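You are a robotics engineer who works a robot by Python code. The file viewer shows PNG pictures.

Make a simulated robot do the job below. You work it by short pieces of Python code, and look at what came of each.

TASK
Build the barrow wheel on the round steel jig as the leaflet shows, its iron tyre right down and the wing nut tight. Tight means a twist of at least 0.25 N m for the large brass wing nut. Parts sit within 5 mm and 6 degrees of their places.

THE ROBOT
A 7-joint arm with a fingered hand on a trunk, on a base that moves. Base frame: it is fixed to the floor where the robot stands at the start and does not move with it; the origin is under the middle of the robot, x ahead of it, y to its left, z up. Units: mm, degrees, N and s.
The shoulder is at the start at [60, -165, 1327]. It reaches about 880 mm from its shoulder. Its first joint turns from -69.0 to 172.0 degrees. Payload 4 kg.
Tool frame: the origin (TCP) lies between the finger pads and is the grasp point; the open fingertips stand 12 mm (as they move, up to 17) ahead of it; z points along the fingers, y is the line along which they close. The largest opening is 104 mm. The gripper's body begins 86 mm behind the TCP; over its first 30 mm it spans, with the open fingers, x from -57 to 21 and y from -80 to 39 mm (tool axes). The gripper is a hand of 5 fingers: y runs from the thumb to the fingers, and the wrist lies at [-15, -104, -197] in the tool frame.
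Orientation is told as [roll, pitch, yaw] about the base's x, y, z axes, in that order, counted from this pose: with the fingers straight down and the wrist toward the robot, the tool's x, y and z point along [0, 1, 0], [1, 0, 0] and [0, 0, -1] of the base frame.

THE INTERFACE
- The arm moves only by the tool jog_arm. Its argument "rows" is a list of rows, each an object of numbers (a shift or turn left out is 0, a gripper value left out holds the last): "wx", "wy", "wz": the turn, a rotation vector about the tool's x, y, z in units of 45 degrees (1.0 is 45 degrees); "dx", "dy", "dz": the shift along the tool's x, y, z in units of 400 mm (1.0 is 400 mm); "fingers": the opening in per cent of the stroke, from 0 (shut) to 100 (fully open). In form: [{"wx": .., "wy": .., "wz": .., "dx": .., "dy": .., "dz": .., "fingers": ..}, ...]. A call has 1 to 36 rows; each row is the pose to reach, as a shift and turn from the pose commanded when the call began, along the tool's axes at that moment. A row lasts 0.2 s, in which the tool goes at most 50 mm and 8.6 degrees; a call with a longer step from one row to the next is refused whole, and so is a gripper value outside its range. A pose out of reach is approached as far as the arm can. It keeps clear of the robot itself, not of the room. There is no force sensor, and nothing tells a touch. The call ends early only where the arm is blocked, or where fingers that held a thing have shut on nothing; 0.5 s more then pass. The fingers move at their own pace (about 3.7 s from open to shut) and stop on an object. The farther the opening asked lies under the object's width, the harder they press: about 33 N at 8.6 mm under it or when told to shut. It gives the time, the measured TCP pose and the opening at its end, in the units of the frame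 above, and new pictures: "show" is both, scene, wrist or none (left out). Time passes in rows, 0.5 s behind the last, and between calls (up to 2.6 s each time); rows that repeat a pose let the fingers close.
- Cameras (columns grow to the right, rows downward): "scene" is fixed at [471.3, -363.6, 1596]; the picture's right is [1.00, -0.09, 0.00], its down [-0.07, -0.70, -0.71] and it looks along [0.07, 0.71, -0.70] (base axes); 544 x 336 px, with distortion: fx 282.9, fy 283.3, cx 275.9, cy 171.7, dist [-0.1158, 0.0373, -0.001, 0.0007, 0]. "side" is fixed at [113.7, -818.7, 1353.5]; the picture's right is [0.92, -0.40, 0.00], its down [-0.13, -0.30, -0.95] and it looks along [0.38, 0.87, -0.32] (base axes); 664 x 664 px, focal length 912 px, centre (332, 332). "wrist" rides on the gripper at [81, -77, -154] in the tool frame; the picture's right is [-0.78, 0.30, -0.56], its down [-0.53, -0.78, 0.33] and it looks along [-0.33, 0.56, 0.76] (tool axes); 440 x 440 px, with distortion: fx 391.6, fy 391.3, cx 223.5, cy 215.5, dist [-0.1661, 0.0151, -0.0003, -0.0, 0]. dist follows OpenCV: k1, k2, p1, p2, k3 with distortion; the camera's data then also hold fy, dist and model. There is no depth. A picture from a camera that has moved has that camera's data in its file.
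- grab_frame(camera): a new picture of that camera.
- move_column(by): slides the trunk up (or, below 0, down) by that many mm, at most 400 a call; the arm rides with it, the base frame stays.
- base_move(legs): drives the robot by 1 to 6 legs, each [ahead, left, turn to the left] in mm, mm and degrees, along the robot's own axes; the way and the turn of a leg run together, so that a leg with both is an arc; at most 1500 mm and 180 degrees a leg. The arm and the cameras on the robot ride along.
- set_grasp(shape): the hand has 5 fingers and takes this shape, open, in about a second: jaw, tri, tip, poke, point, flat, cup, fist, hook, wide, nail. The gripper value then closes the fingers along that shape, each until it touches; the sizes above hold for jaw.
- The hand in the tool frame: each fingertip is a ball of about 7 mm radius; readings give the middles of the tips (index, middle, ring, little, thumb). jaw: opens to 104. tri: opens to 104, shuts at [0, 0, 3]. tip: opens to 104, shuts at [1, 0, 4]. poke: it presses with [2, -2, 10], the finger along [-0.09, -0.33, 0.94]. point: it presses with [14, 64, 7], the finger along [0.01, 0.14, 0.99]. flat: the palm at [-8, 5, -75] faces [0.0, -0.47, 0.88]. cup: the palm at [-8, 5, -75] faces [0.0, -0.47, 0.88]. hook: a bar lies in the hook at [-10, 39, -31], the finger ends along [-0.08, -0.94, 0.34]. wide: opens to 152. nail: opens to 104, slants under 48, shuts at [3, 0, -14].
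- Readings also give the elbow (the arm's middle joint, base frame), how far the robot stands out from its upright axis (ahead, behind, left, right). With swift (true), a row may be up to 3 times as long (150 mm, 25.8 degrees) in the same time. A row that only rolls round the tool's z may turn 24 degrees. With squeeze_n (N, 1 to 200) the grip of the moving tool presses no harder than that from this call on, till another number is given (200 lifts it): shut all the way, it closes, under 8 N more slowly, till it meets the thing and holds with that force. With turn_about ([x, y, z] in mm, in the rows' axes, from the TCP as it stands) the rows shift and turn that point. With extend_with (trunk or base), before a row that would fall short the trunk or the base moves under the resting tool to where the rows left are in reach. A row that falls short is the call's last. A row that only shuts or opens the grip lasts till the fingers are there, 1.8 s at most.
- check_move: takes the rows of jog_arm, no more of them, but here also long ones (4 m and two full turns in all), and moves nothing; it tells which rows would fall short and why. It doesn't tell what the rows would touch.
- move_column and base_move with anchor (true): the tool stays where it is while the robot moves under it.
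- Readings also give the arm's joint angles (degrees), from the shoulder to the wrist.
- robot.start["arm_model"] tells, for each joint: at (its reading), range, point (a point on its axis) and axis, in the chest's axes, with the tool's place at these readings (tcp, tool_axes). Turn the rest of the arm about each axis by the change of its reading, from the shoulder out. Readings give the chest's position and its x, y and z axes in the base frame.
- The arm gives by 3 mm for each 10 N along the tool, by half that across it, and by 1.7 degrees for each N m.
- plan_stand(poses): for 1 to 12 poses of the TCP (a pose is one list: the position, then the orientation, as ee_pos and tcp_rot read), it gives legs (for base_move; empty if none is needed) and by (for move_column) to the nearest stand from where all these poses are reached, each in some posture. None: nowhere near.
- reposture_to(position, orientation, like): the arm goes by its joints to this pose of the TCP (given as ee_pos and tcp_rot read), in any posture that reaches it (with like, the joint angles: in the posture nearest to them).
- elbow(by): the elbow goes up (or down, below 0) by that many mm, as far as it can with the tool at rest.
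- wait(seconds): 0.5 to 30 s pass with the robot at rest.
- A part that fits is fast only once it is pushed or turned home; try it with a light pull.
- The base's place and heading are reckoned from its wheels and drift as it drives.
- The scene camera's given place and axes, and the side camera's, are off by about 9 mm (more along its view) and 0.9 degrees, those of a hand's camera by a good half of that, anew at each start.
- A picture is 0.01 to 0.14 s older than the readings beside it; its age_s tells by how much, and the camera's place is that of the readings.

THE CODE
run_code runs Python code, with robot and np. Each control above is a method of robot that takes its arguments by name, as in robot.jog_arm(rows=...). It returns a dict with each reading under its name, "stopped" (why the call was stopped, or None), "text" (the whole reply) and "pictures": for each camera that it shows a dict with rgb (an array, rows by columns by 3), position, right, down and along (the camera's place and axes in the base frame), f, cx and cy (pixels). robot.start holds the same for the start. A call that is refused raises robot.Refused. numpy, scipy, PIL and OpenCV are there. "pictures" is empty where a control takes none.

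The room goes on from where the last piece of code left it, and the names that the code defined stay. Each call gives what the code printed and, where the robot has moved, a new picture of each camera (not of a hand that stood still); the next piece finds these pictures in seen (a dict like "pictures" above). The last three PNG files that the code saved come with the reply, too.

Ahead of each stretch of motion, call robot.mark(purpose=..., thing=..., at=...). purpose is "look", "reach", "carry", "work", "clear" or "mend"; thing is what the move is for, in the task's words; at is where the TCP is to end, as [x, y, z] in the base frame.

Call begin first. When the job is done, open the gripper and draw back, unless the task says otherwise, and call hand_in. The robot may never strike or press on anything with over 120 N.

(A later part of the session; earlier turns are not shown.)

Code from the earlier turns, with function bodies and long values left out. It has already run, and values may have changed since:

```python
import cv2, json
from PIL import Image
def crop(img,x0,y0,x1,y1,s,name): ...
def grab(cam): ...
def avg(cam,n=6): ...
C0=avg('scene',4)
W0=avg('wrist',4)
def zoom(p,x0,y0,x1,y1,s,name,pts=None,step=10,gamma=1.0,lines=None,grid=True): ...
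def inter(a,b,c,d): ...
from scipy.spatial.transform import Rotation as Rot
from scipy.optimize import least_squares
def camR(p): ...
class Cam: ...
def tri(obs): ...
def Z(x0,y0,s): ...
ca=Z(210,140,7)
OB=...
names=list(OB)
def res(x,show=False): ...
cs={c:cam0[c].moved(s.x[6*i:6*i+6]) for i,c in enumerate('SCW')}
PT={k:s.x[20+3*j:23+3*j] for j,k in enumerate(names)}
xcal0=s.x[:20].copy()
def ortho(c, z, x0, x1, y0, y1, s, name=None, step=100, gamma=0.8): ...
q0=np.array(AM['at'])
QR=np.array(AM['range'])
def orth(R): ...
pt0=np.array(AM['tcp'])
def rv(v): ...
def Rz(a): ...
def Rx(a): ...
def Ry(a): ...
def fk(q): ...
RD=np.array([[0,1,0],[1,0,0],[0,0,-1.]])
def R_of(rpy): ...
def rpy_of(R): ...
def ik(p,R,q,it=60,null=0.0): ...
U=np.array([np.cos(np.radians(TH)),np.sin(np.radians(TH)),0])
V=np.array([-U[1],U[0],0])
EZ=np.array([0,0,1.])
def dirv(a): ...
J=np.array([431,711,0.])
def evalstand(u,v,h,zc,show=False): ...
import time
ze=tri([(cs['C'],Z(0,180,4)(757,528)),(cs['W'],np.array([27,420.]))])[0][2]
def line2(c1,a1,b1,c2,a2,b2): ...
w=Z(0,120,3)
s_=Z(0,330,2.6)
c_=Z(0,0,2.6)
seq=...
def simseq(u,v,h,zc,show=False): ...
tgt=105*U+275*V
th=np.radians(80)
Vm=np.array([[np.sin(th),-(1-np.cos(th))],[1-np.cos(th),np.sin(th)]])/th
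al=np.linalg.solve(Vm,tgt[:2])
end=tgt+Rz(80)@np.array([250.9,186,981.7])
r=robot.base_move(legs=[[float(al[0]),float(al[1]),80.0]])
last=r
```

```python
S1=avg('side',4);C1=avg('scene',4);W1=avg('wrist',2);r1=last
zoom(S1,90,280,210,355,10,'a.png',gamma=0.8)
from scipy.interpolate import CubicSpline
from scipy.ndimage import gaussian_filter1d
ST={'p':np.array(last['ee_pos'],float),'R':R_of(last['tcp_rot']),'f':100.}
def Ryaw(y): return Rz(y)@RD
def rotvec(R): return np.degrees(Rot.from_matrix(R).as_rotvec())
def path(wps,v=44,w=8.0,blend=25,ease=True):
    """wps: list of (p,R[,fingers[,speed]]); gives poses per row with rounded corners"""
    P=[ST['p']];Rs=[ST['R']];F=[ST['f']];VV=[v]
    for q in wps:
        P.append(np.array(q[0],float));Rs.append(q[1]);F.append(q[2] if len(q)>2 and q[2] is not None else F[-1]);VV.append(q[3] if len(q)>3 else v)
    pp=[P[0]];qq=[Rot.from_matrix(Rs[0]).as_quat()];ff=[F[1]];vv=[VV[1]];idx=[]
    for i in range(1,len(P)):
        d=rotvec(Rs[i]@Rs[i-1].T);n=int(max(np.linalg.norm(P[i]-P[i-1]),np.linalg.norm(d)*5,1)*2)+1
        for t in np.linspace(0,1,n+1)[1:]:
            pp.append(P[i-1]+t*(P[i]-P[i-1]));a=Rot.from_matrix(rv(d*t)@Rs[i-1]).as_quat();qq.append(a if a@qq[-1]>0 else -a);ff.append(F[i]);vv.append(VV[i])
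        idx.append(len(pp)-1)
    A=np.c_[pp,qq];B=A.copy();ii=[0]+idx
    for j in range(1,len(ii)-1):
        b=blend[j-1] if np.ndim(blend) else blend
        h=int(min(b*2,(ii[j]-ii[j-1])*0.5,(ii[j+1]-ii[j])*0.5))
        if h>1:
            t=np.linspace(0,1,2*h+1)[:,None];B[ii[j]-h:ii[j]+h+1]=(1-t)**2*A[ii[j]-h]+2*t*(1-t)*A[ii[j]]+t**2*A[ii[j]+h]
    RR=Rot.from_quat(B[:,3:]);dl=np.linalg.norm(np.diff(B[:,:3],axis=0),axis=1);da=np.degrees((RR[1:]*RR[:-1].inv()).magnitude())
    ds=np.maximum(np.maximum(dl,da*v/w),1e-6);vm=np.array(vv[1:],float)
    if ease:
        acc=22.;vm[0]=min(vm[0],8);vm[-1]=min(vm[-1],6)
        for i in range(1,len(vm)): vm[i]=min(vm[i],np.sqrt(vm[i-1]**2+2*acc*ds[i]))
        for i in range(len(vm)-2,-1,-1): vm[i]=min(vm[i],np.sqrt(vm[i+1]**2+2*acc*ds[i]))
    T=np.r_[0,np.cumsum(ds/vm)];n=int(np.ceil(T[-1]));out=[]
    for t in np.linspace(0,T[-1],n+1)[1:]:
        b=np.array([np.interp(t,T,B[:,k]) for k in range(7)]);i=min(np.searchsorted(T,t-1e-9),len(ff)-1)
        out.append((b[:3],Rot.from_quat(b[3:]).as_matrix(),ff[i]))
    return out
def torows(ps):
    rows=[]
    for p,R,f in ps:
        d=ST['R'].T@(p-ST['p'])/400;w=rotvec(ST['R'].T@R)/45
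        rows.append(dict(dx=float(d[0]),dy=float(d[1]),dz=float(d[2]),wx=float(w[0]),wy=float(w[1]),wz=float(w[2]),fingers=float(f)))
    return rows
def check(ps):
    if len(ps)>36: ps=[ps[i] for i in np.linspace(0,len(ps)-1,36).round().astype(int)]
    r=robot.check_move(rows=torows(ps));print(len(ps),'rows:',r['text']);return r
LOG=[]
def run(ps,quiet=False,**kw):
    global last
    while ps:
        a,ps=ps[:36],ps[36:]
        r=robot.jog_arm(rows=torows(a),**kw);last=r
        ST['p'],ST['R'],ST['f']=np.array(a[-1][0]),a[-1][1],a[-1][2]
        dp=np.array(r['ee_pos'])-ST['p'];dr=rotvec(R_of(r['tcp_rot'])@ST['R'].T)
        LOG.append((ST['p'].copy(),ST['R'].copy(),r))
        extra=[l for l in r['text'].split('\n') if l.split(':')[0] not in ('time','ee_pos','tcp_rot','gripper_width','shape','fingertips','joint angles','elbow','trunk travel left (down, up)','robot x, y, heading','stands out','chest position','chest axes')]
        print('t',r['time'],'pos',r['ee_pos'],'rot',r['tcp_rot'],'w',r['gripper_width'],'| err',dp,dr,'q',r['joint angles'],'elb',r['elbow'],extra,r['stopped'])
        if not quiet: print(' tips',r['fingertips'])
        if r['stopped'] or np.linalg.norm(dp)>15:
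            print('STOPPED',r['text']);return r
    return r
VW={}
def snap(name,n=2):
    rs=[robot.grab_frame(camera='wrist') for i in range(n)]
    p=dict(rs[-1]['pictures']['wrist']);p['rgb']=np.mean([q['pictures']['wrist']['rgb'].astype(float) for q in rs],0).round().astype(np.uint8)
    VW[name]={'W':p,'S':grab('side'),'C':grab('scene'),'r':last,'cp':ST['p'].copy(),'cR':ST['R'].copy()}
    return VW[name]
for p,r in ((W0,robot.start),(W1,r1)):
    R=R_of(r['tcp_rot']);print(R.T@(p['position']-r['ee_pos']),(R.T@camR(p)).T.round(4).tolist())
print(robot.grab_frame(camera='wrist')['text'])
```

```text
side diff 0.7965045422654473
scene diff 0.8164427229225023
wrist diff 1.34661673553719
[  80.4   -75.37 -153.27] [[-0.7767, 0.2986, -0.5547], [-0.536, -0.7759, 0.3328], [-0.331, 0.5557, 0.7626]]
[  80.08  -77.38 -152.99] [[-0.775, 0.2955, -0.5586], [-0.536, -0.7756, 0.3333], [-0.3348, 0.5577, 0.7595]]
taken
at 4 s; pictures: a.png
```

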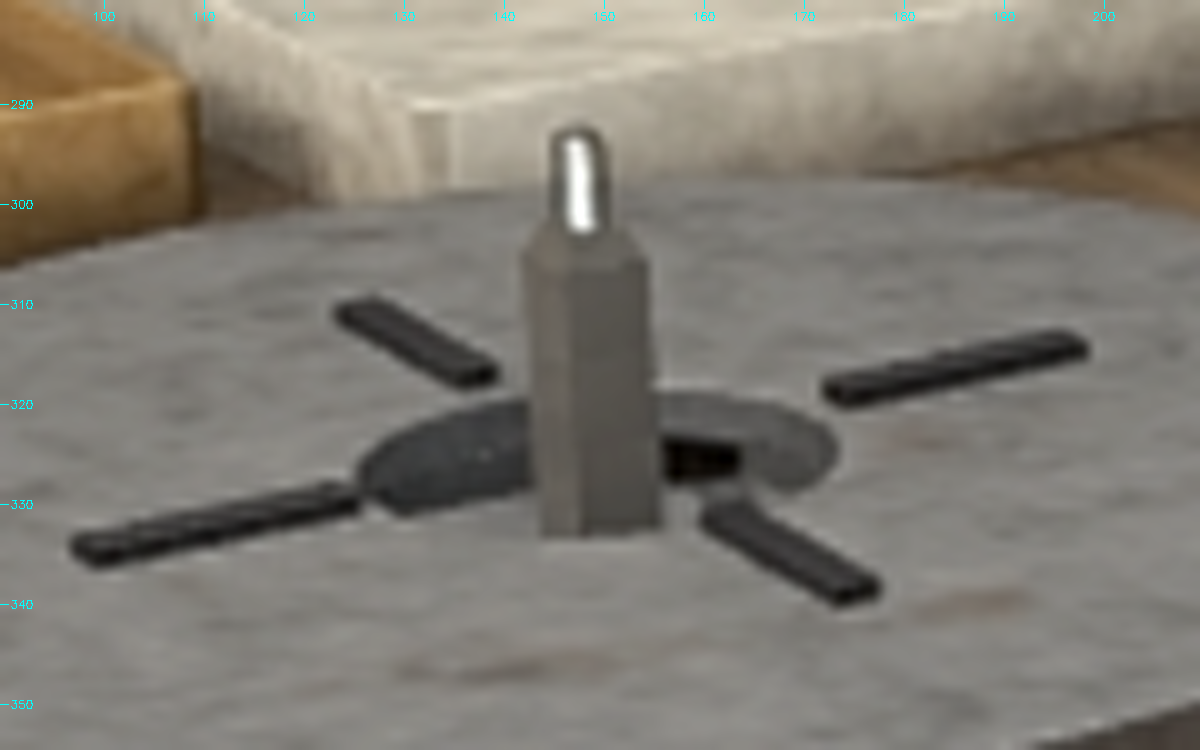

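```python
ps=path([([420,520,990],Ryaw(66),85)])
c=check(path([([420,520,990],Ryaw(66),85),([696,466,940],Ryaw(60)),([696,466,875],Ryaw(60))]))
print(c.keys())
```

```text
22 rows: would fall short: row 1, 2, 3, 4, 5, 6, 7, 8, 9, 10, 11, 12, 13, 14, 15, 16, 17, 18, 19, 20, 21, 22 (row 1: the arm would meet the robot's body; short by 6.0 mm and 0.0 degrees; another posture of the arm reaches the last pose; with extend_with the robot looks for a place from which the rows are in reach)
fingertips at the last pose, as now bent (base frame): [[720.0, 520.0, 874.0], [736.0, 513.0, 873.0], [750.0, 504.0, 877.0], [762.0, 495.0, 896.0], [667.0, 416.0, 875.0]]
dict_keys(['stopped', 'text', 'would fall short', 'fingertips at the last pose, as now bent (base frame)', 'pictures'])
at 4 s; pictures: scene, wrist, side
```

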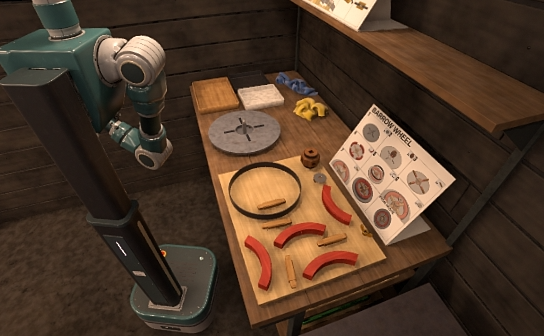

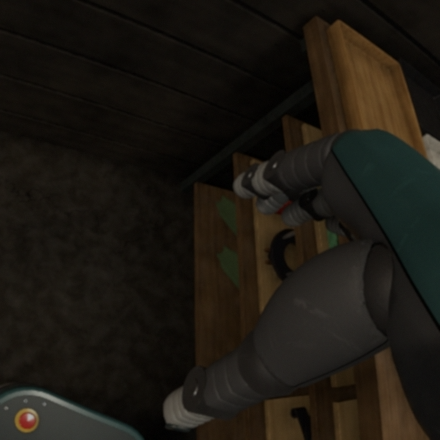

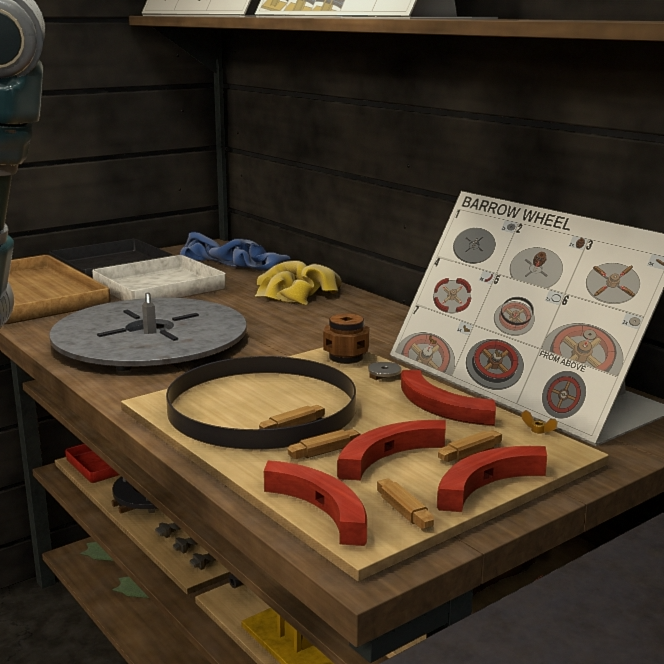

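```python
for via in ([-60,680,975],[0,700,980],[50,680,975]):
    c=check(path([(via,Ryaw(82),85),([440,560,990],Ryaw(72)),([696,466,940],Ryaw(60)),([696,466,875],Ryaw(60))],blend=[120,0,20]))
```

```text
24 rows: would fall short: row 10, 11, 12, 13, 14, 15, 16 (row 10: joint 4 at its end (1 is at the shoulder); short by 21.0 mm and 0.0 degrees; another posture of the arm reaches the last pose; with extend_with the robot looks for a place from which the rows are in reach)
fingertips at the last pose, as now bent (base frame): [[720.0, 520.0, 874.0], [736.0, 513.0, 873.0], [750.0, 504.0, 877.0], [762.0, 495.0, 896.0], [667.0, 416.0, 875.0]]
24 rows: every row is in reach
fingertips at the last pose, as now bent (base frame): [[720.0, 520.0, 874.0], [736.0, 513.0, 873.0], [750.0, 504.0, 877.0], [762.0, 495.0, 896.0], [667.0, 416.0, 875.0]]
23 rows: every row is in reach
fingertips at the last pose, as now bent (base frame): [[720.0, 520.0, 874.0], [736.0, 513.0, 873.0], [750.0, 504.0, 877.0], [762.0, 495.0, 896.0], [667.0, 416.0, 875.0]]
at 4 s; pictures: scene, wrist, side
```

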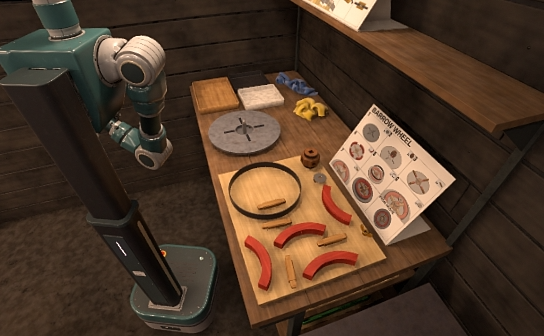

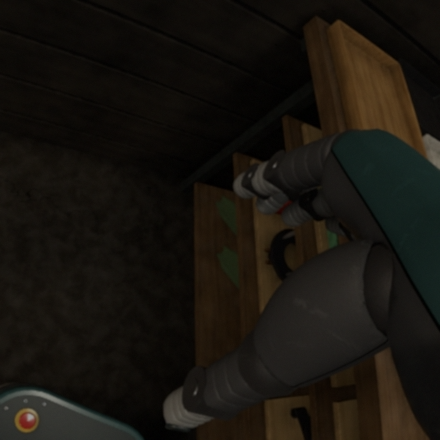

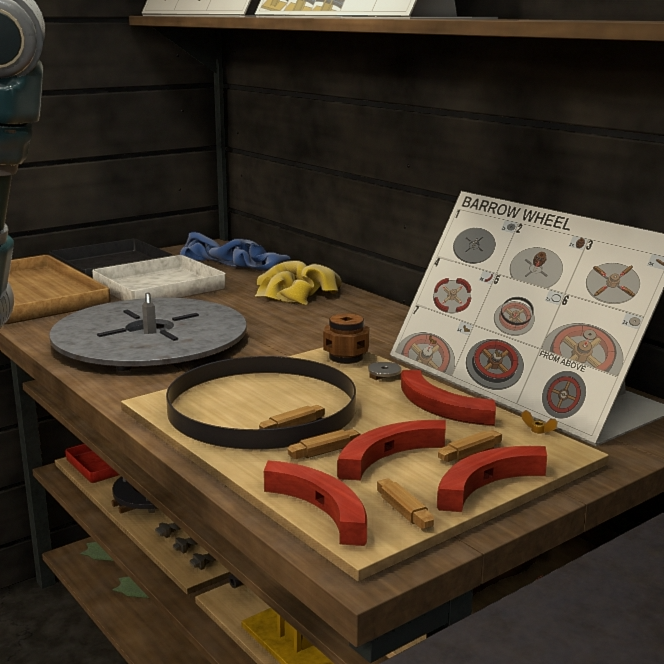

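```python
robot.mark(purpose='reach',thing='hub',at=[696,466,878])
r=robot.set_grasp(shape='tri');print(r['text']);last=r
r=run(path([([30,690,978],Ryaw(82),90),([440,560,985],Ryaw(72))],blend=120))
v=snap('jig0')
zoom(v['W'],0,0,440,440,3,'a.png',gamma=0.6,step=20)
```

```text
time: 4.9
ee_pos: [-122.5, 558.5, 981.2]
tcp_rot: [0.0, 0.2, 82.3]
gripper_width: 102.2
shape: tri
fingertips: [[8.5, 57.6, 2.8], [-9.1, 59.0, 4.5], [-25.1, -8.5, -52.1], [-36.7, -9.9, -56.2], [0.3, -58.8, 2.1]]
joint angles: [6.3, -9.5, -77.3, 117.3, -35.6, -114.4, 58.7]
elbow: [132.4, 375.8, 998.7]
trunk travel left (down, up): [-822.0, 88.0]
robot x, y, heading: [27.7, 284.5, 82.0]
stands out: [327.0, 240.0, 240.0, 240.0]
chest position: [29.5, 286.4, 1326.7]
chest axes: [[0.1344, 0.9909, -0.0007], [-0.9909, 0.1344, 0.0001], [0.0002, 0.0006, 1.0]]
t 9.2 pos [440.8, 560.2, 986.7] rot [-0.3, -0.1, 72.2] w 95.6 | err [0.8 0.2 1.7] [ 0.   -0.32  0.2 ] q [-50.6, 50.5, 35.4, 134.6, 39.6, -59.5, 30.9] elb [448.5, 140.7, 1185.5] ["joints allow a turn about the tool's z of: [60.0, -220.0]"] None
 tips [[8.8, 48.9, 5.4], [-8.5, 54.4, 3.7], [-24.8, -7.1, -54.7], [-36.4, -7.8, -62.2], [0.3, -55.1, 3.4]]
at 9 s; pictures: scene, wrist, side, a.png
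```

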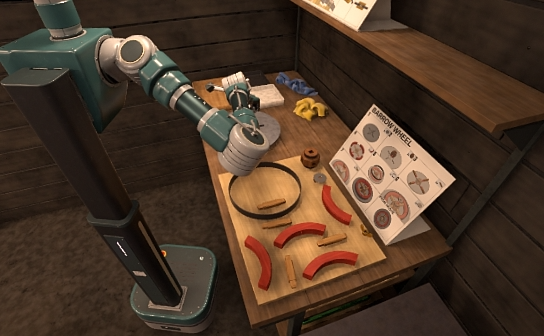

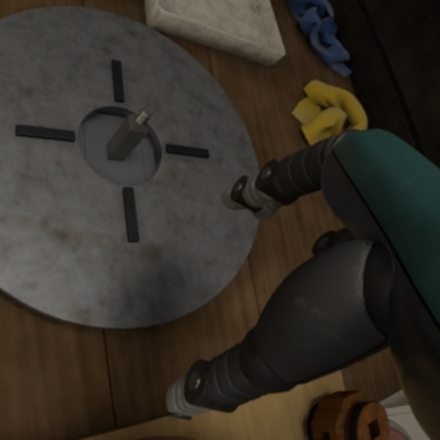

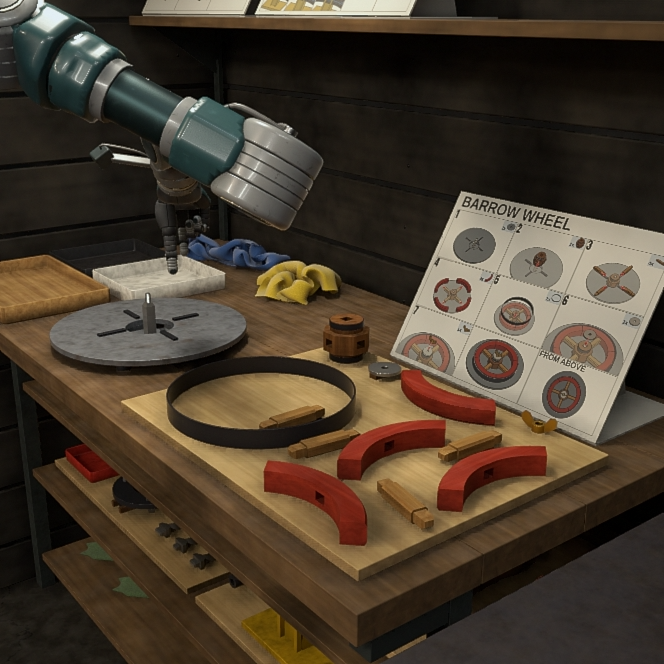

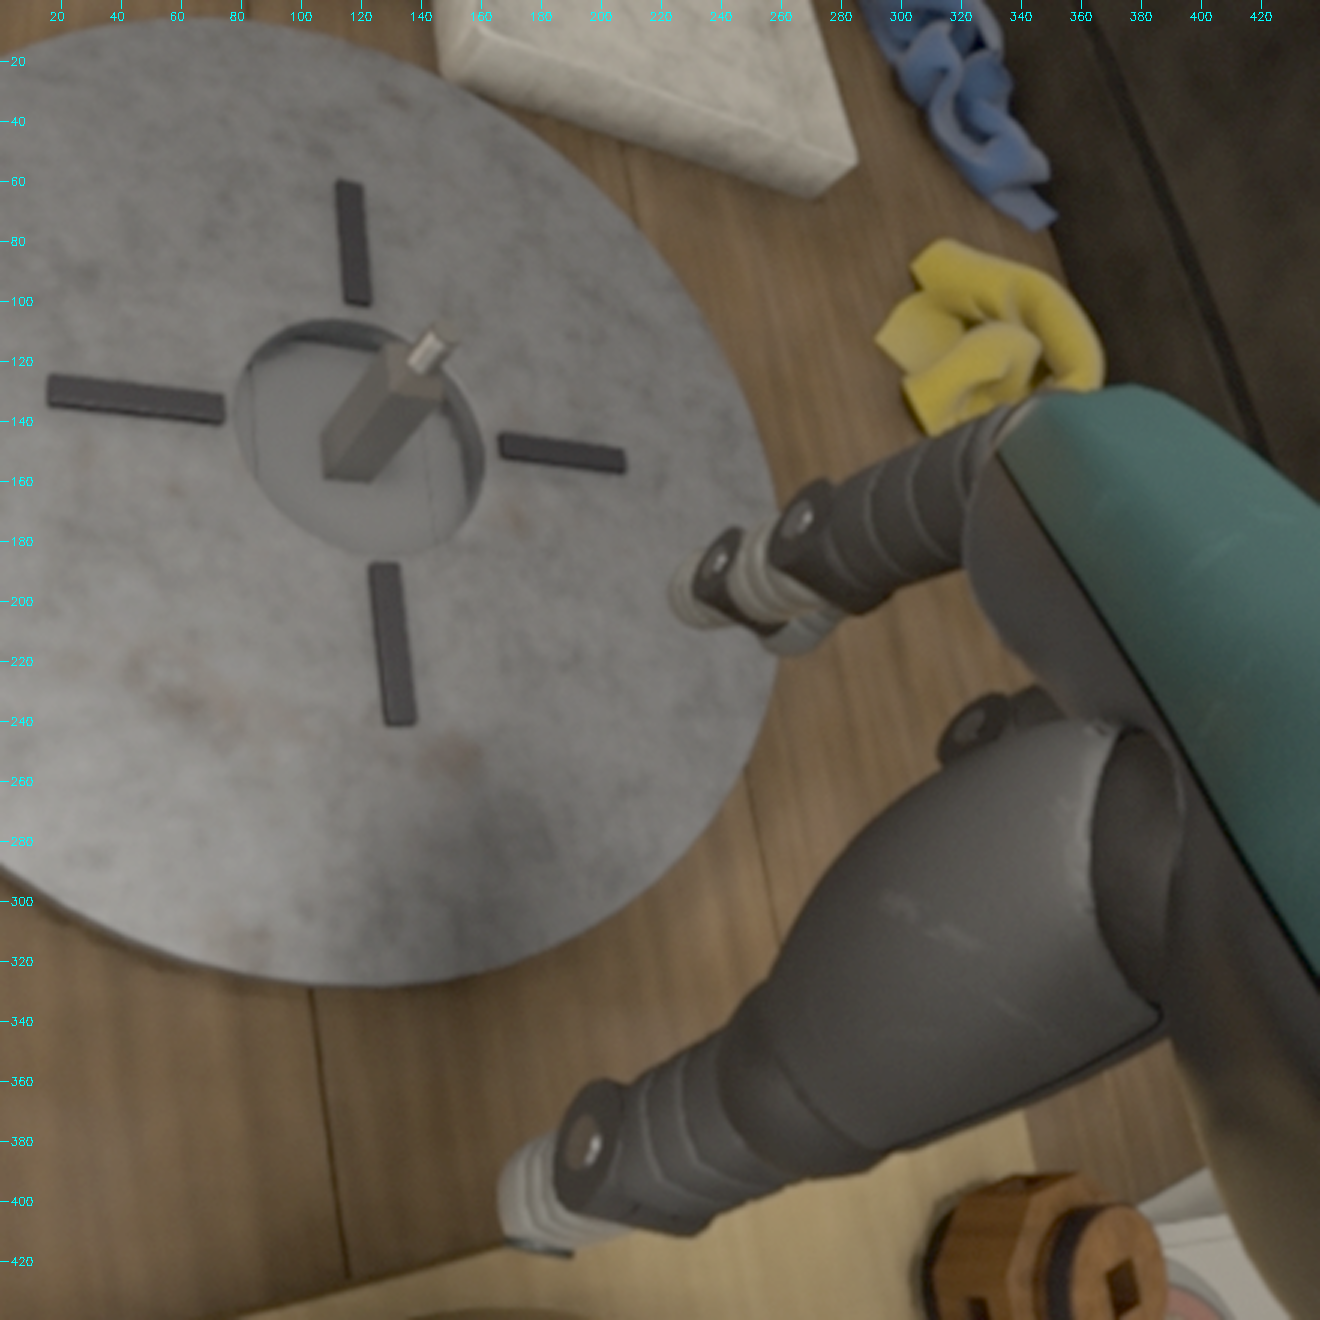

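```python
from scipy.ndimage import map_coordinates
def pose6(x): return Rz(x[5])@rv([x[3],x[4],0]),np.array(x[:3],float)
def seg(a,b,n=6,m=0.15): t=np.linspace(m,1-m,n)[:,None];a=np.array(a,float);b=np.array(b,float);return np.c_[a+t*(b-a),np.tile((b-a)/np.linalg.norm(b-a),(n,1))]
def arc(r,z,a0=0,a1=360,n=36,c=(0,0)):
    t=np.radians(a0+(a1-a0)*(np.arange(n)+.5)/n);return np.c_[c[0]+r*np.cos(t),c[1]+r*np.sin(t),np.full(n,z),-np.sin(t),np.cos(t),np.zeros(n)]
def loop(P,ns):
    return np.vstack([seg(P[i],P[(i+1)%len(P)],ns[i%len(ns)],0.25 if ns[i%len(ns)]<4 else 0.12) for i in range(len(P))])
RZ4=[Rz(90*k) for k in range(4)]
def rot4(E): return np.vstack([np.c_[E[:,:3]@R.T,E[:,3:]@R.T] for R in RZ4])
def prism(poly,z0,z1):
    poly=np.array(poly,float);n=len(poly);A=np.c_[poly,np.full(n,z0)];B=np.c_[poly,np.full(n,z1)];T=[]
    for i in range(n):
        j=(i+1)%n;T+=[[A[i],A[j],B[j]],[A[i],B[j],B[i]]]
    for i in range(1,n-1):T+=[[B[0],B[i],B[i+1]]]
    return np.array(T)
def circ(r,n=16): t=np.arange(n)*2*np.pi/n;return np.c_[r*np.cos(t),r*np.sin(t)]
def rect(x0,x1,y0,y1): return [[x0,y0],[x1,y0],[x1,y1],[x0,y1]]
def ringp(r0,r1,z0,z1,a0,a1,n,cx=0):
    t=np.radians(np.linspace(a0,a1,n+1));f=lambda r,a:[cx+r*np.cos(a),r*np.sin(a)]
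    return np.vstack([prism([f(r0,t[i]),f(r1,t[i]),f(r1,t[i+1]),f(r0,t[i+1])],z0,z1) for i in range(n)])
# models: edges(dims), tris(dims)
def jigE(d):
    R,Rr,r0,r1,w,h,pw,pz,dz=d
    E=np.vstack([seg([r0,w,h*.5],[r1,w,h*.5],8),seg([r0,-w,h*.5],[r1,-w,h*.5],8),seg([r0,-w,h*.5],[r0,w,h*.5],2,.35),seg([r1,-w,h*.5],[r1,w,h*.5],2,.35),seg([pw,pw,-dz],[pw,pw,pz],8),seg([pw,-pw,-dz],[pw,pw,-dz],3,.25)])
    return np.vstack([arc(R,0,n=72),arc(Rr,0,n=30),rot4(E)])
def jigT(d): R,Rr,r0,r1,w,h,pw,pz,dz=d;return np.vstack([prism(rect(-pw,pw,-pw,pw),-dz,pz),prism(circ(6,8),pz,pz+24),ringp(Rr+1,R,-8,0,0,360,16)])
def hubE(d):  # origin on the mortise axis
    H,rc,hb,rf,wf,b,mw,mh=d
    E=np.vstack([seg([b,-b,H],[b,b,H],4,.2),loop([[rf,-mw,-mh],[rf,mw,-mh],[rf,mw,mh],[rf,-mw,mh]],[3]),seg([rf,-wf,hb],[rf,wf,hb],5),seg([rf,-wf,-hb],[rf,wf,-hb],5)])
    return np.vstack([arc(rc,H,n=40),rot4(E)])
def hubT(d):
    H,rc,hb,rf,wf,b,mw,mh=d;o=[[rf,-wf],[rf,wf],[wf,rf],[-wf,rf],[-rf,wf],[-rf,-wf],[-wf,-rf],[wf,-rf]]
    return np.vstack([prism(circ(rc),-H,H),prism(o,-hb,hb)])
def felE(d):  # origin: inner face middle, bottom; +x outward
    ri,ro,h,a,ch=d;c=(-ri,0);f=lambda r,s,z:[-ri+r*np.cos(np.radians(a)),s*r*np.sin(np.radians(a)),z]
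    E=[arc(ri,h,-a,a,24,c),arc(ri,0,-a,a,24,c),arc(ro-ch,h,-a,a,24,c),arc(ro-ch,0,-a,a,24,c)]
    for s in (1,-1): E.append(loop([f(ri,s,0),f(ro-ch,s,0),f(ro-ch,s,h),f(ri,s,h)],[5,0,5,5]))
    return np.vstack(E)
def felT(d): ri,ro,h,a,ch=d;return ringp(ri+.2,ro-ch,0,h,-a,a,12,-ri)
def spoE(d):  # origin centre, x along
    L,lb,w,h,c,tw,th,tt,lt=d;E=[]
    for sy in (1,-1):
        E+=[seg([-lb,sy*(w-c),h],[lb,sy*(w-c),h],8),seg([-lb,sy*w,h-c],[lb,sy*w,h-c],8),seg([-lb,sy*w,-h+c],[lb,sy*w,-h+c],8)]
        for sx in (1,-1):
            for sz in (1,-1): E+=[seg([sx*lb,sy*tw,sz*th],[sx*(L-lt),sy*tw,sz*th],2,.3),seg([sx*(L-lt),sy*tw,sz*th],[sx*L,sy*tt,sz*(th-tw+tt)],2,.3)]
    for sx in (1,-1):
        E+=[seg([sx*L,-tt,th-tw+tt],[sx*L,tt,th-tw+tt],4,.25),seg([sx*L,-tt,-(th-tw+tt)],[sx*L,tt,-(th-tw+tt)],4,.25),seg([sx*lb,-w+c,h],[sx*lb,w-c,h],3,.25)]
    return np.vstack(E)
def spoT(d): L,lb,w,h,c,tw,th,tt,lt=d;return np.vstack([prism(rect(-lb,lb,-w,w),-h+c,h-c),prism(rect(-lb,lb,-w+c,w-c),-h,h),prism(rect(-L+lt,L-lt,-tw,tw),-th,th),prism(rect(-L,L,-tt,tt),-(th-tw+tt),th-tw+tt)])
def tyrE(d): ri,ro,h=d;return np.vstack([arc(ri,h,n=60),arc(ro,h,n=60),arc(ri,0,n=60),arc(ro,0,n=60)])
def tyrT(d): ri,ro,h=d;return ringp(ri+.5,ro,0,h,0,360,36)
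def brdE(d): return loop([[0,0,0],[d[0],0,0],[d[0],d[1],0],[0,d[1],0]],[24])
def brdT(d): return np.zeros((0,3,3))
def wasE(d): return np.vstack([arc(d[0],0,n=30),arc(d[1],0,n=12)])
def wasT(d): return prism(circ(d[0]),-4,0)
MOD={'jig':(jigE,jigT),'hub':(hubE,hubT),'fel':(felE,felT),'spo':(spoE,spoT),'tyr':(tyrE,tyrT),'brd':(brdE,brdT),'was':(wasE,wasT)}
PAR={};SIG={};MU={}
def setp(k,v,s): PAR[k]=np.array(v,float);MU[k]=np.array(v,float);SIG[k]=np.broadcast_to(np.array(s,float),np.shape(v)).copy()
setp('jig',[166,40,43,95,4.5,2.5,8,38,18],5);setp('hub',[34,26,17,35,13,8.5,7.3,7],3);setp('fel',[101,128,27.5,45,1],[3,3,3,.5,.01])
setp('spo',[50,33,9,9,1.5,7,7,5.5,8],[3,3,2,2,.3,2,2,2,1]);setp('tyr',[129,132,22],4);setp('brd',[418,537],10);setp('was',[25,5.5],2)
setp('S',xcal0[:6],[25,25,25,1.5,1.5,1.5]);setp('C',xcal0[6:12],[25,25,25,1.5,1.5,1.5]);setp('M',np.zeros(6),[3.5,3.5,4.5,.4,.4,.4]);MU['S']*=0;MU['C']*=0
Rm=orth(np.array([[-0.7762,0.2963,-0.5565],[-0.5352,-0.7762,0.3332],[-0.3333,0.5565,0.7611]]).T);tm=np.array([80.7,-76.7,-153.7])
def tcp_est(v):
    r=v['r'];Rc=orth(np.array(r['chest axes']).T);p,R,_,_=fk(np.array(r['joint angles']))
    a=(np.array(r['ee_pos']),R_of(r['tcp_rot']));Rw=camR(v['W'])@Rm.T;b=(v['W']['position']-Rw@tm,Rw);c=(Rc@p+r['chest position'],Rc@R)
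    return a,b,c
def addview(n,sig=(.6,.6,.6,.12,.12,.12)):
    v=VW[n];a,b,c=tcp_est(v);v['p']=(a[0]+b[0])/2;v['R']=orth(a[1]+b[1]);setp('v_'+n,np.zeros(6),sig)
def tcp(n,P=PAR): v=VW[n];x=P['v_'+n];return rv(x[3:])@v['R'],v['p']+x[:3]
def cam(n,k,P=PAR):
    v=VW[n]
    if k!='W':
        if 'c'+k not in v: v['c'+k]=Cam(v[k])
        return v['c'+k].moved(P[k])
    R,p=tcp(n,P);return Cam(v['W'],R@Rm,p+R@tm).moved(P['M'])
VW['start']={'W':W0,'S':S1,'C':C1,'r':robot.start};addview('start',(12,12,.8,.12,.12,1.5));addview('jig0')
for n in VW:
    for p,R in tcp_est(VW[n]): print(n,p,rpy_of(R))
w=cam('jig0','W');z3=Z(0,0,3)
print('hub',w.onz(z3(1125,1288),886),PT['hub'],'stud',w.onz(z3(445,332),891),PT['stud'],'rxp',w.onz(z3(626,462),833),PT['rxp'],'rxm',w.onz(z3(48,390),833),PT['rxm'])
```

```text
jig0 [440.8 560.2 986.7] [-0.3 -0.1 72.2]
jig0 [440.17 560.45 986.78] [-0.32 -0.1  72.2 ]
jig0 [439.41 559.67 986.44] [-0.14 -0.01 72.21]
start [250.9 186.  981.7] [-0.1 -0.1 -0.1]
start [252.1 186.1 981. ] [0. 0. 0.]
start [251.05 185.45 979.79] [-0.08  0.05 -0.04]
hub [693.55 479.74 886.  ] [696.11 466.38 886.08] stud [420.71 725.18 891.  ] [430.59 708.   891.25] rxp [514.83 752.18 833.  ] [524.14 734.63 834.47] rxm [327.43 700.55 833.  ] [337.94 690.54 833.98]
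at 9 s; pictures: none, as the robot has not moved
```

```python
r=run(path([([670,486,965],Ryaw(61)),([690,481,925],Ryaw(60))],blend=40))
v=snap('hub0');addview('hub0')
for p,R in tcp_est(v): print(p,rpy_of(R))
zoom(v['W'],0,0,440,440,3,'a.png',gamma=0.6,step=20)
```

```text
t 11.2 pos [688.2, 478.9, 925.9] rot [-0.2, -0.2, 59.9] w 95.6 | err [-1.8 -2.1  0.9] [ 0.07 -0.27 -0.1 ] q [-43.2, 45.3, 48.7, 91.4, 65.3, -50.2, -10.9] elb [431.0, 141.4, 1153.5] ["joints allow a turn about the tool's z of: [230.0, -150.0]"] None
 tips [[8.5, 50.7, 5.7], [-8.5, 54.4, 3.7], [-24.8, -7.1, -54.7], [-36.4, -7.8, -62.2], [0.3, -55.1, 3.4]]
[688.2 478.9 925.9] [-0.2 -0.2 59.9]
[687.4  478.73 925.86] [-0.18 -0.15 59.92]
[687.81 479.84 925.78] [-0.08 -0.32 59.88]
at 11 s; pictures: scene, wrist, side, a.png
```

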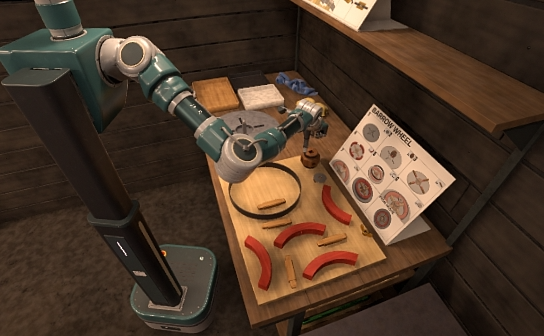

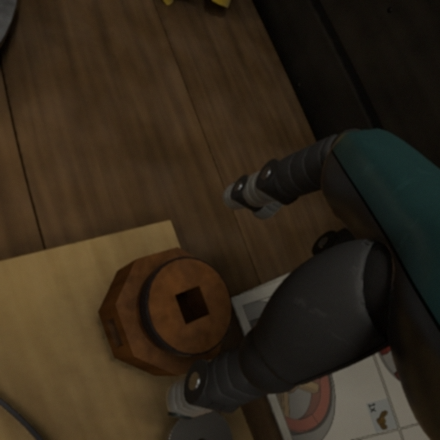

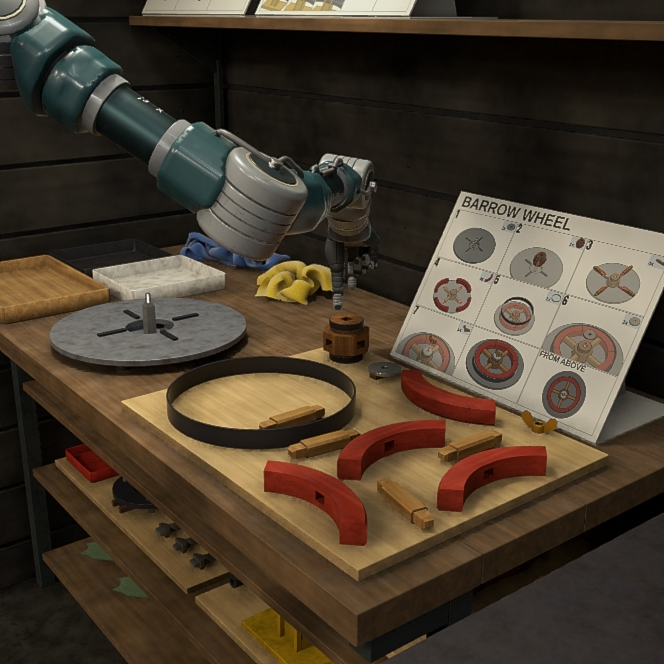

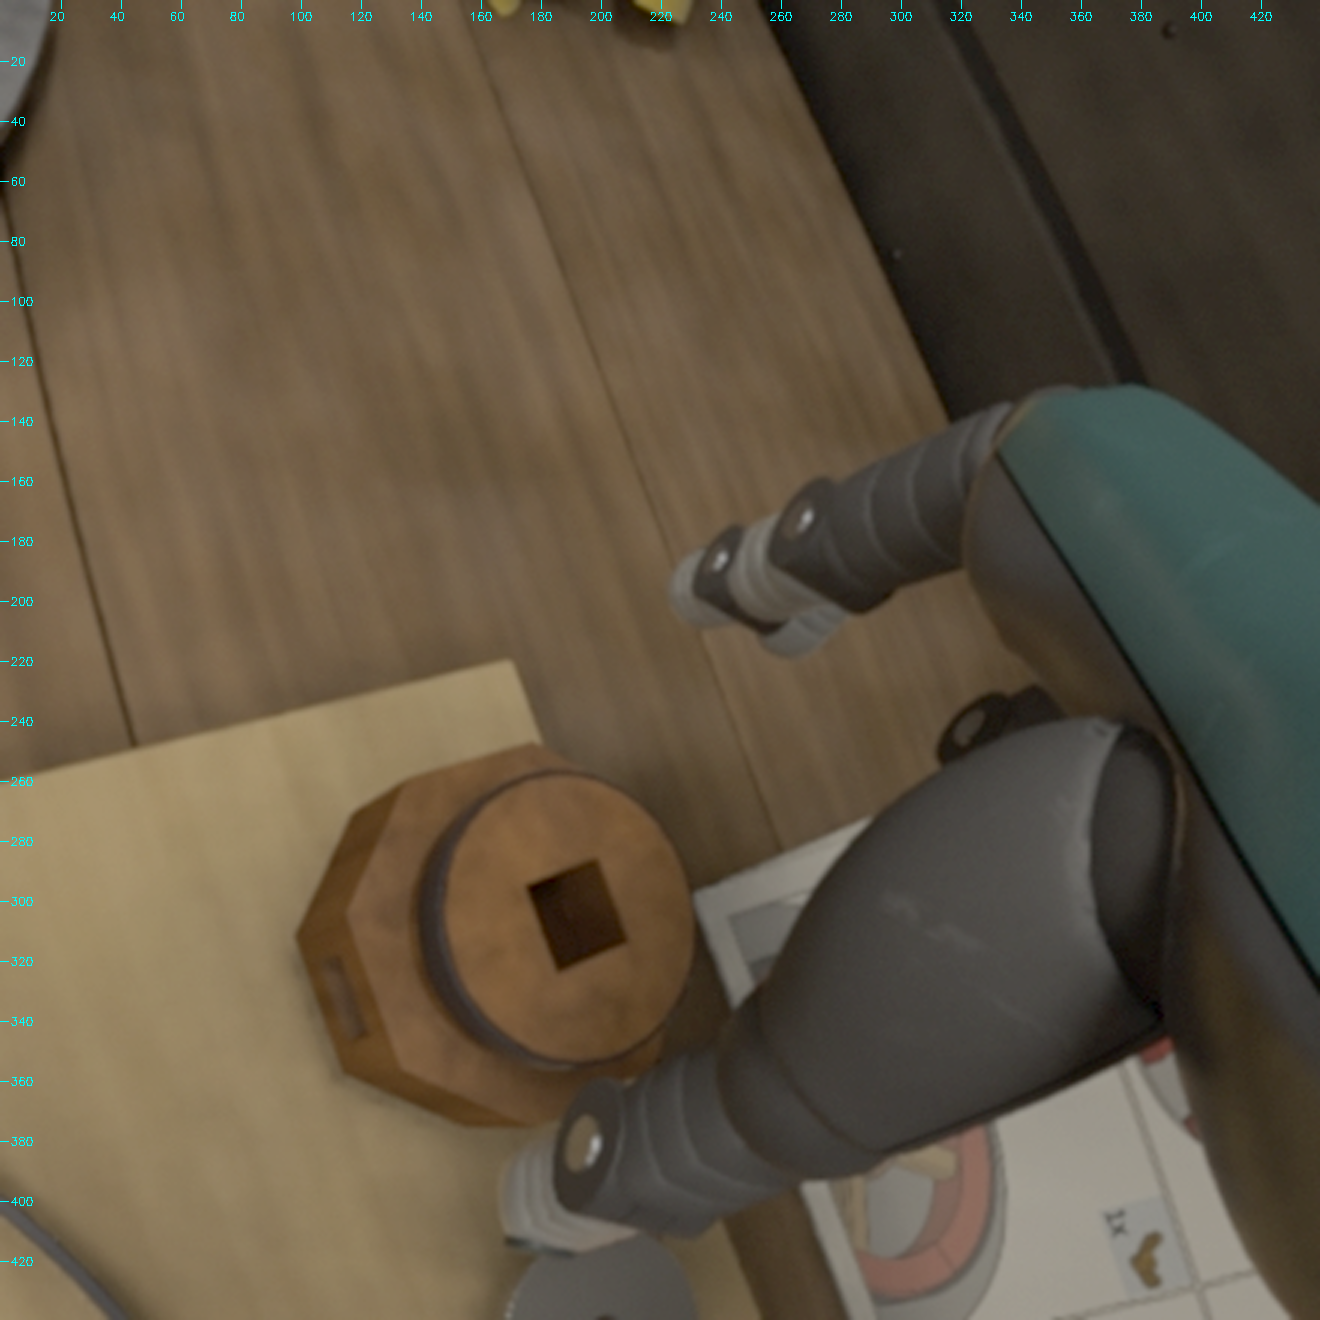

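```python
INST={}
def inst(name,model,x,zf=None,keys=(),sig=(15,15,15,.02,.02,10),hand=None):
    setp('o_'+name,x,sig)
    INST[name]=dict(m=model,zf=zf,keys=['o_'+name,model]+list(keys),hand=hand)
def ipose(name,P=PAR,view=None):
    I=INST[name];R,t=pose6(P['o_'+name])
    if I['zf']: t=t+[0,0,I['zf'](P)]
    if I.get('par'):
        Rp,tp=ipose(I['par'],P);return Rp@R,tp+Rp@t
    if I['hand']:
        Rt,pt=tcp(view,P);Rt=Rt@RD.T;return Rt@R,pt+Rt@t     # hand frame: x = tool y, y = tool x, z up
    return R,t
def handmask(v):
    m=np.zeros((440,440),np.uint8);c=Cam(v['W'],Rm,tm).moved(PAR['M']);tips=np.array(v['r']['fingertips']);uv=c.proj(tips)
    cv2.fillPoly(m,[np.int32([[440,160],[378,122],[340,124],[318,150],[316,190],[325,225],[308,245],[275,275],[252,325],[236,345],[238,405],[300,390],[390,355],[405,410],[430,440],[440,440]])],1)
    def hull(pts,rs):
        Q=np.vstack([np.array(p)+circ(r) for p,r in zip(pts,rs)]);cv2.fillConvexPoly(m,cv2.convexHull(Q.astype(np.int32)),1)
    for i,b in enumerate([[335,160],[345,185],[350,205],[360,225]]):
        k=c.proj(tips[i]*.55+np.array([12-18*i,40,-60])*.45+[0,8,0]);hull([uv[i],k],[18,27]);hull([k,b],[27,32])
    k=c.proj(tips[4]*.8+np.array([0,-58,-60])*.2+[0,-3,0]);hull([uv[4],k],[22,30]);hull([k,[285,340]],[30,48])
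    return m
MASK={}
def visible(c,X,T):
    if len(T)==0: return np.ones(len(X),bool)
    D=X-c.t;L=np.linalg.norm(D,axis=1);D=D/L[:,None];e1=T[:,1]-T[:,0];e2=T[:,2]-T[:,0];s=c.t-T[:,0]
    n=np.cross(e1,e2);a=-D@n.T;a[np.abs(a)<1e-9]=1e-9;q=np.cross(s,e1)
    u=D@np.cross(e2,s).T/a;vv=D@q.T/a;t=(e2*q).sum(1)[None]/a
    return ~((u>=0)&(vv>=0)&(u+vv<=1)&(t>0)&(t<L[:,None]-2.0)).any(1)
SC={};EO={};PO=[]
def sample(n,k):
    c=cam(n,k);names=SC[n,k];Ts=[]
    for o in names:
        R,t=ipose(o,PAR,n);m=INST[o]['m'];Ts.append(MOD[m][1](PAR[m])@R.T+t)
    T=np.vstack(Ts);h,w=c.rgb.shape[:2];mk=handmask(VW[n]) if k=='W' else np.zeros((h,w),np.uint8)
    for poly in MASK.get((n,k),[]): cv2.fillPoly(mk,[np.int32(poly)],1)
    out={}
    for o in names:
        R,t=ipose(o,PAR,n);m=INST[o]['m'];E=MOD[m][0](PAR[m]);X=E[:,:3]@R.T+t;uv=c.proj(X);d=c.proj(X+.2*E[:,3:]@R.T)-uv;d/=np.linalg.norm(d,axis=1)[:,None]+1e-9
        cc=(X-c.t)@c.R;ok=(cc[:,2]>20)&(np.hypot(cc[:,0],cc[:,1])<1.1*cc[:,2])&(uv[:,0]>4)&(uv[:,0]<w-5)&(uv[:,1]>4)&(uv[:,1]<h-5)
        i=np.where(ok)[0];i=i[mk[uv[i,1].astype(int),uv[i,0].astype(int)]==0];i=i[visible(c,X[i],T)]
        out[o]=(i,uv[i],np.c_[-d[i,1],d[i,0]])
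    return c,out
def measure(n,k,win=3,thr=2.0,only=None):
    c,S=sample(n,k);img=(255*(c.rgb/255.)**.8).astype(np.float32);s=np.arange(-win-1,win+1.01,.25)
    for o,(i,uv,nn) in S.items():
        if only and o not in only: continue
        EO.pop((n,k,o),None)
        if len(i)==0: continue
        tt=np.c_[nn[:,1],-nn[:,0]];pr=0
        for a in (-1,0,1):
            Q=uv[:,None]+s[None,:,None]*nn[:,None]+a*tt[:,None]*(1 if k=='W' else .6)
            pr=pr+cv2.remap(img,Q[...,0].astype(np.float32),Q[...,1].astype(np.float32),cv2.INTER_CUBIC)/3
        g=np.linalg.norm(gaussian_filter1d(pr,2.0,axis=1,order=1,mode='nearest'),axis=2)*4
        pk=np.zeros_like(g,bool);pk[:,1:-1]=(g[:,1:-1]>g[:,:-2])&(g[:,1:-1]>=g[:,2:]);pk[:,np.abs(s)>win]=False
        sc_=np.where(pk&(g>thr),np.sqrt(g)*np.exp(-.5*(s/(win*.6))**2),0);j=sc_.argmax(1);a=np.arange(len(i));ok=sc_[a,j]>0;j=np.clip(j,1,len(s)-2)
        off=s[j]+.25*.5*(g[a,j-1]-g[a,j+1])/(g[a,j-1]-2*g[a,j]+g[a,j+1]-1e-9)
        wt=np.clip(g[a,j]/12,.2,1)
        if ok.any(): EO[n,k,o]=(i[ok],(uv+off[:,None]*nn)[ok],nn[ok],wt[ok])
def eres(key,P):
    n,k,o=key;i,uv,nn,wt=EO[key];R,t=ipose(o,P,n);m=INST[o]['m'];E=edges(m,P[m])
    e=((cam(n,k,P).proj(E[i,:3]@R.T+t)-uv)*nn).sum(1)
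    return np.sign(e)*np.sqrt(np.log1p((e/.5)**2))*.5*wt/.6
_ec={}
def edges(m,d):
    k=(m,MOD[m][0],d.tobytes())
    if k not in _ec:
        if len(_ec)>500:_ec.clear()
        _ec[k]=MOD[m][0](d)
    return _ec[k]
def solve(free=None,views=None,it=6):
    B=[]
    for key in EO:
        n,k,o=key
        if views and n not in views: continue
        ks=set(INST[o]['keys'])|({'M','v_'+n} if k=='W' else {k})|({'v_'+n} if INST[o]['hand'] else set());B.append((lambda P,key=key:eres(key,P),ks))
    B+=[(f,set(ks)) for f,ks,n in PO if not views or n in views]
    ks=sorted(set().union(*[b[1] for b in B]));ks=[k for k in ks if free is None or k in free];B=[b for b in B if b[1]&set(ks)]
    off={};N=0
    for k in ks: off[k]=N;N+=len(PAR[k])
    for _ in range(it):
        H=np.diag(np.concatenate([1/SIG[k]**2 for k in ks]));g=H@np.concatenate([PAR[k]-MU[k] for k in ks])
        for f,kk in B:
            r0=f(PAR);cols=[];Jm=[]
            for k in kk:
                if k not in off: continue
                for j in range(len(PAR[k])):
                    P=dict(PAR);P[k]=PAR[k].copy();P[k][j]+=1e-3;Jm.append((f(P)-r0)/1e-3);cols.append(off[k]+j)
            Jm=np.array(Jm);H[np.ix_(cols,cols)]+=Jm@Jm.T;g[cols]+=Jm@r0
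        d=-np.linalg.solve(H,g)
        for k in ks: PAR[k]=PAR[k]+d[off[k]:off[k]+len(PAR[k])]
    C=np.sqrt(np.diag(np.linalg.inv(H)));return {k:C[off[k]:off[k]+len(PAR[k])] for k in ks}
_W={}
def eres(key,P):
    n,k,o=key;i,uv,nn,wt=EO[key];R,t=ipose(o,P,n);m=INST[o]['m'];E=edges(m,P[m])
    e=((cam(n,k,P).proj(E[i,:3]@R.T+t)-uv)*nn).sum(1)
    if P is PAR: _W[key]=wt/np.sqrt(1+(e/ROB[0])**2)/.6
    return e*_W[key]
ROB=[.5]
def fit(vks,free=None,wins=(4,3,2,2),it=3,views=None,only=None):
    for w in wins:
        ROB[0]=w/4
        for n,k in vks: measure(n,k,w if k=='W' else max(w*.6,1.5),only=only)
        sd=solve(free,views,it)
    return sd
def show(n,k,box=None,s=3,name='a.png',gamma=.65,step=20,extra=None):
    c,S=sample(n,k);pts=np.vstack([a[1] for a in S.values()]+([c.proj(np.array(extra))] if extra is not None else []));h,w=c.rgb.shape[:2];box=box or (0,0,w,h)
    im=zoom(c.rgb,*box,s,None,gamma=gamma,step=step)
    for q in pts:
        X=(q-np.maximum(np.int32(box[:2]),0)+.5)*s-.5;cv2.circle(im,tuple(int(a) for a in np.round(X*16)),18,(0,255,0),-1,cv2.LINE_AA,4)
    if name: Image.fromarray(im).save(name)
    return im
# point stage
for k in names: setp('p_'+k,PT[k]+[-8,15,0],100)
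def pobs(n,k,fn,keys,uv,s=.5): PO.append((lambda P:(cam(n,k,P).proj(fn(P))-uv)/s,list(keys)+(['M','v_'+n] if k=='W' else [k]),n))
def ppt(n,k,p,uv,s=.5): pobs(n,k,lambda P:P['p_'+p],['p_'+p],uv,s)
for p,o in OB.items():
    for k,uv in o.items(): ppt('start',k,p,uv)
for p,uv in dict(hub=(1125,1288),stud=(445,332),rxp=(626,462),rxm=(48,390),rym=(400,724)).items(): ppt('jig0','W',p,z3(*uv),1)
ppt('hub0','W','hub',z3(578,914),1)
for a in names:
    if a[0]=='F': PO.append((lambda P,a=a:np.array([P['p_'+a][2]-P['p_F1fo'][2]])/.2,['p_'+a,'p_F1fo'],'start'))
    if a[0]=='B': PO.append((lambda P,a=a:np.array([P['p_'+a][2]-P['p_B1'][2]])/.2,['p_'+a,'p_B1'],'start'))
solve()
for k in ['S','C','M','v_start','v_jig0','v_hub0','p_hub','p_stud','p_B1','p_B2','p_B3','p_rxp','p_rxm']: print(k,PAR[k])
PO.clear();p_=lambda k:PAR['p_'+k]
ang=lambda d:np.degrees(np.arctan2(d[1],d[0]))
inst('brd','brd',[*p_('B2'),0,0,ang(p_('B3')-p_('B2'))]);zb=lambda P:P['o_brd'][2]
jc=(p_('rxp')+p_('rxm'))/2;inst('jig','jig',[*(jc-[0,0,2]),0,0,ang(p_('rxp')-p_('rxm'))])
FZ=(15,15,.02,.02,.02,10)
inst('hub','hub',[*p_('hub')[:2],0,0,0,16],lambda P:zb(P)+P['hub'][0],['o_brd'],FZ)
for f in '1234':
    a,b,c,d=[p_('F'+f+e) for e in('fi','ni','fo','no')];t=(a-b)/np.linalg.norm(a-b);o=np.cross(t,EZ);o*=np.sign(o@(c+d-a-b))
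    inst('F'+f,'fel',[*((a+b)/2+o*29.6)[:2],0,0,0,ang(o)],zb,['o_brd'],FZ)
cC=cam('start','C');zz=PAR['o_brd'][2]
for k,(a,b) in dict(s1=((333,470),(528,420)),s2=((364,604),(572,566)),s3=((752,725),(955,668)),s4=((541,808),(587,1028))).items():
    a=cC.onz(ca(*a),zz+13);b=cC.onz(ca(*b),zz+13);print(k,np.linalg.norm(a-b));inst(k,'spo',[*((a+b)/2)[:2],0,0,0,ang(b-a)],lambda P:zb(P)+P['spo'][3],['o_brd'],FZ)
a=cC.onz(np.array([ca(130,345),ca(640,330),ca(380,153),ca(390,523)]),zz+22);c0=least_squares(lambda x:np.linalg.norm(a[:,:2]-x[:2],axis=1)-x[2],[500,350,130]).x;print(c0)
inst('tyr','tyr',[*c0[:2],0,0,0,0],zb,['o_brd'],(15,15,.02,.02,.02,.01))
inst('was','was',[*p_('wash'),0,0,0],sig=(15,15,15,.02,.02,.01))
ALL=['brd','jig','hub','F1','F2','F3','F4','s1','s2','s3','s4','tyr','was']
VK=[('start','S'),('start','C'),('start','W'),('jig0','W'),('hub0','W')]
for a in VK: SC[a]=ALL
t=time.time();sd=fit(VK,wins=(5,4,3,2,2),it=2);print(time.time()-t)
for k in sd: print(k,PAR[k],sd[k])
show('start','S',(40,280,620,590),2.6,'a.png');Image.fromarray(np.hstack([show('jig0','W',(0,40,230,260),3.5,None),show('hub0','W',(60,200,280,420),3.5,None)])).save('b.png')
```

```text
S [ 4.61 -0.65  6.64 -0.46 -0.32 -0.59]
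C [ 10.85  -7.99 -24.88  -0.01  -0.37  -1.08]
M [-1.06  0.55 -0.97 -0.31 -0.08  0.22]
v_start [-7.98  2.41  0.02 -0.    0.02  0.74]
v_jig0 [ 0.06 -0.1  -0.   -0.    0.   -0.03]
v_hub0 [-0.05  0.11 -0.02  0.    0.    0.  ]
p_hub [692.05 475.54 884.53]
p_stud [421.19 725.18 887.21]
p_B1 [316.52 440.27 813.69]
p_B2 [461.44 -85.85 813.68]
p_B3 [870.36  28.96 813.66]
p_rxp [515.53 750.33 830.2 ]
p_rxm [326.39 699.45 831.35]
s1 105.40273711001853
s2 103.25450908311109
s3 103.77217245828042
s4 102.4766064171898
[501.01 346.75 135.62]
1.8870477676391602
C [ 18.16  -3.94 -14.01   0.31  -0.7   -1.33] [3.33 3.39 4.15 0.09 0.17 0.16]
M [-2.15  0.12 -0.97 -0.67  0.33  0.03] [2.83 2.74 3.48 0.14 0.11 0.17]
S [15.36 -7.26 23.1  -0.61 -0.77 -0.56] [4.42 3.56 4.63 0.04 0.21 0.07]
brd [418.53 537.75] [1.71 2.16]
fel [100.9  128.67  27.57  44.67   1.  ] [0.6  0.68 0.15 0.19 0.01]
hub [33.92 26.76 16.   35.86 13.    8.43  8.29  6.21] [0.17 0.15 0.19 0.21 3.   0.1  0.2  0.29]
jig [169.06  41.88  45.38  96.98   5.57   6.71   8.1   38.    18.86] [0.67 0.21 0.29 0.45 0.08 0.35 0.1  5.   0.61]
o_F1 [475.54  46.19  -0.     0.     0.    15.78] [2.39 2.33 0.02 0.02 0.02 0.25]
o_F2 [605.34 136.39   0.     0.    -0.   105.72] [2.48 2.39 0.02 0.02 0.02 0.26]
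o_F3 [682.69  24.86   0.     0.    -0.   104.72] [2.61 2.51 0.02 0.02 0.02 0.26]
o_F4 [ 740.74  244.2     0.     -0.      0.   -161.88] [2.75 2.64 0.02 0.02 0.02 0.31]
o_brd [465.57 -81.86 819.48  -0.     0.01  15.84] [2.48 2.43 3.81 0.02 0.02 0.22]
o_hub [691.16 474.09   0.    -0.    -0.    15.97] [2.96 2.84 0.02 0.02 0.02 0.37]
o_jig [421.22 720.84 830.31   0.01  -0.    15.02] [3.27 3.29 3.8  0.02 0.02 0.22]
o_s1 [522.94 266.8    0.    -0.    -0.    15.57] [2.47 2.4  0.02 0.02 0.02 0.3 ]
o_s2 [535.26 180.49   0.     0.    -0.     9.16] [2.43 2.34 0.02 0.02 0.02 0.33]
o_s3 [707.44 106.28  -0.     0.    -0.    13.92] [2.64 2.52 0.02 0.02 0.02 0.36]
o_s4 [562.82   9.18   0.    -0.    -0.   -85.14] [2.46 2.4  0.02 0.02 0.02 0.34]
o_tyr [502.3  338.88  -0.01   0.     0.01  -0.  ] [2.53 2.47 0.02 0.02 0.02 0.01]
o_was [717.61 384.42 831.85   0.    -0.     0.  ] [2.9  2.88 3.81 0.02 0.02 0.01]
spo [51.88 31.89 11.    8.92  2.87  8.16  5.98  5.77  5.78] [0.25 0.27 0.1  0.07 0.1  0.12 0.13 0.18 0.51]
tyr [131.78 132.32  28.26] [0.53 0.53 0.17]
v_hub0 [-0.02  0.02  0.43 -0.02  0.01 -0.06] [0.56 0.55 0.49 0.11 0.11 0.1 ]
v_jig0 [-0.03 -0.03 -0.05 -0.02  0.02  0.01] [0.56 0.56 0.47 0.09 0.09 0.1 ]
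v_start [ 1.79  1.9  -0.72 -0.06 -0.02  1.11] [3.36 3.48 0.62 0.09 0.09 0.13]
was [25.53  5.23] [0.27 0.43]
at 11 s; pictures: a.png, b.png
```

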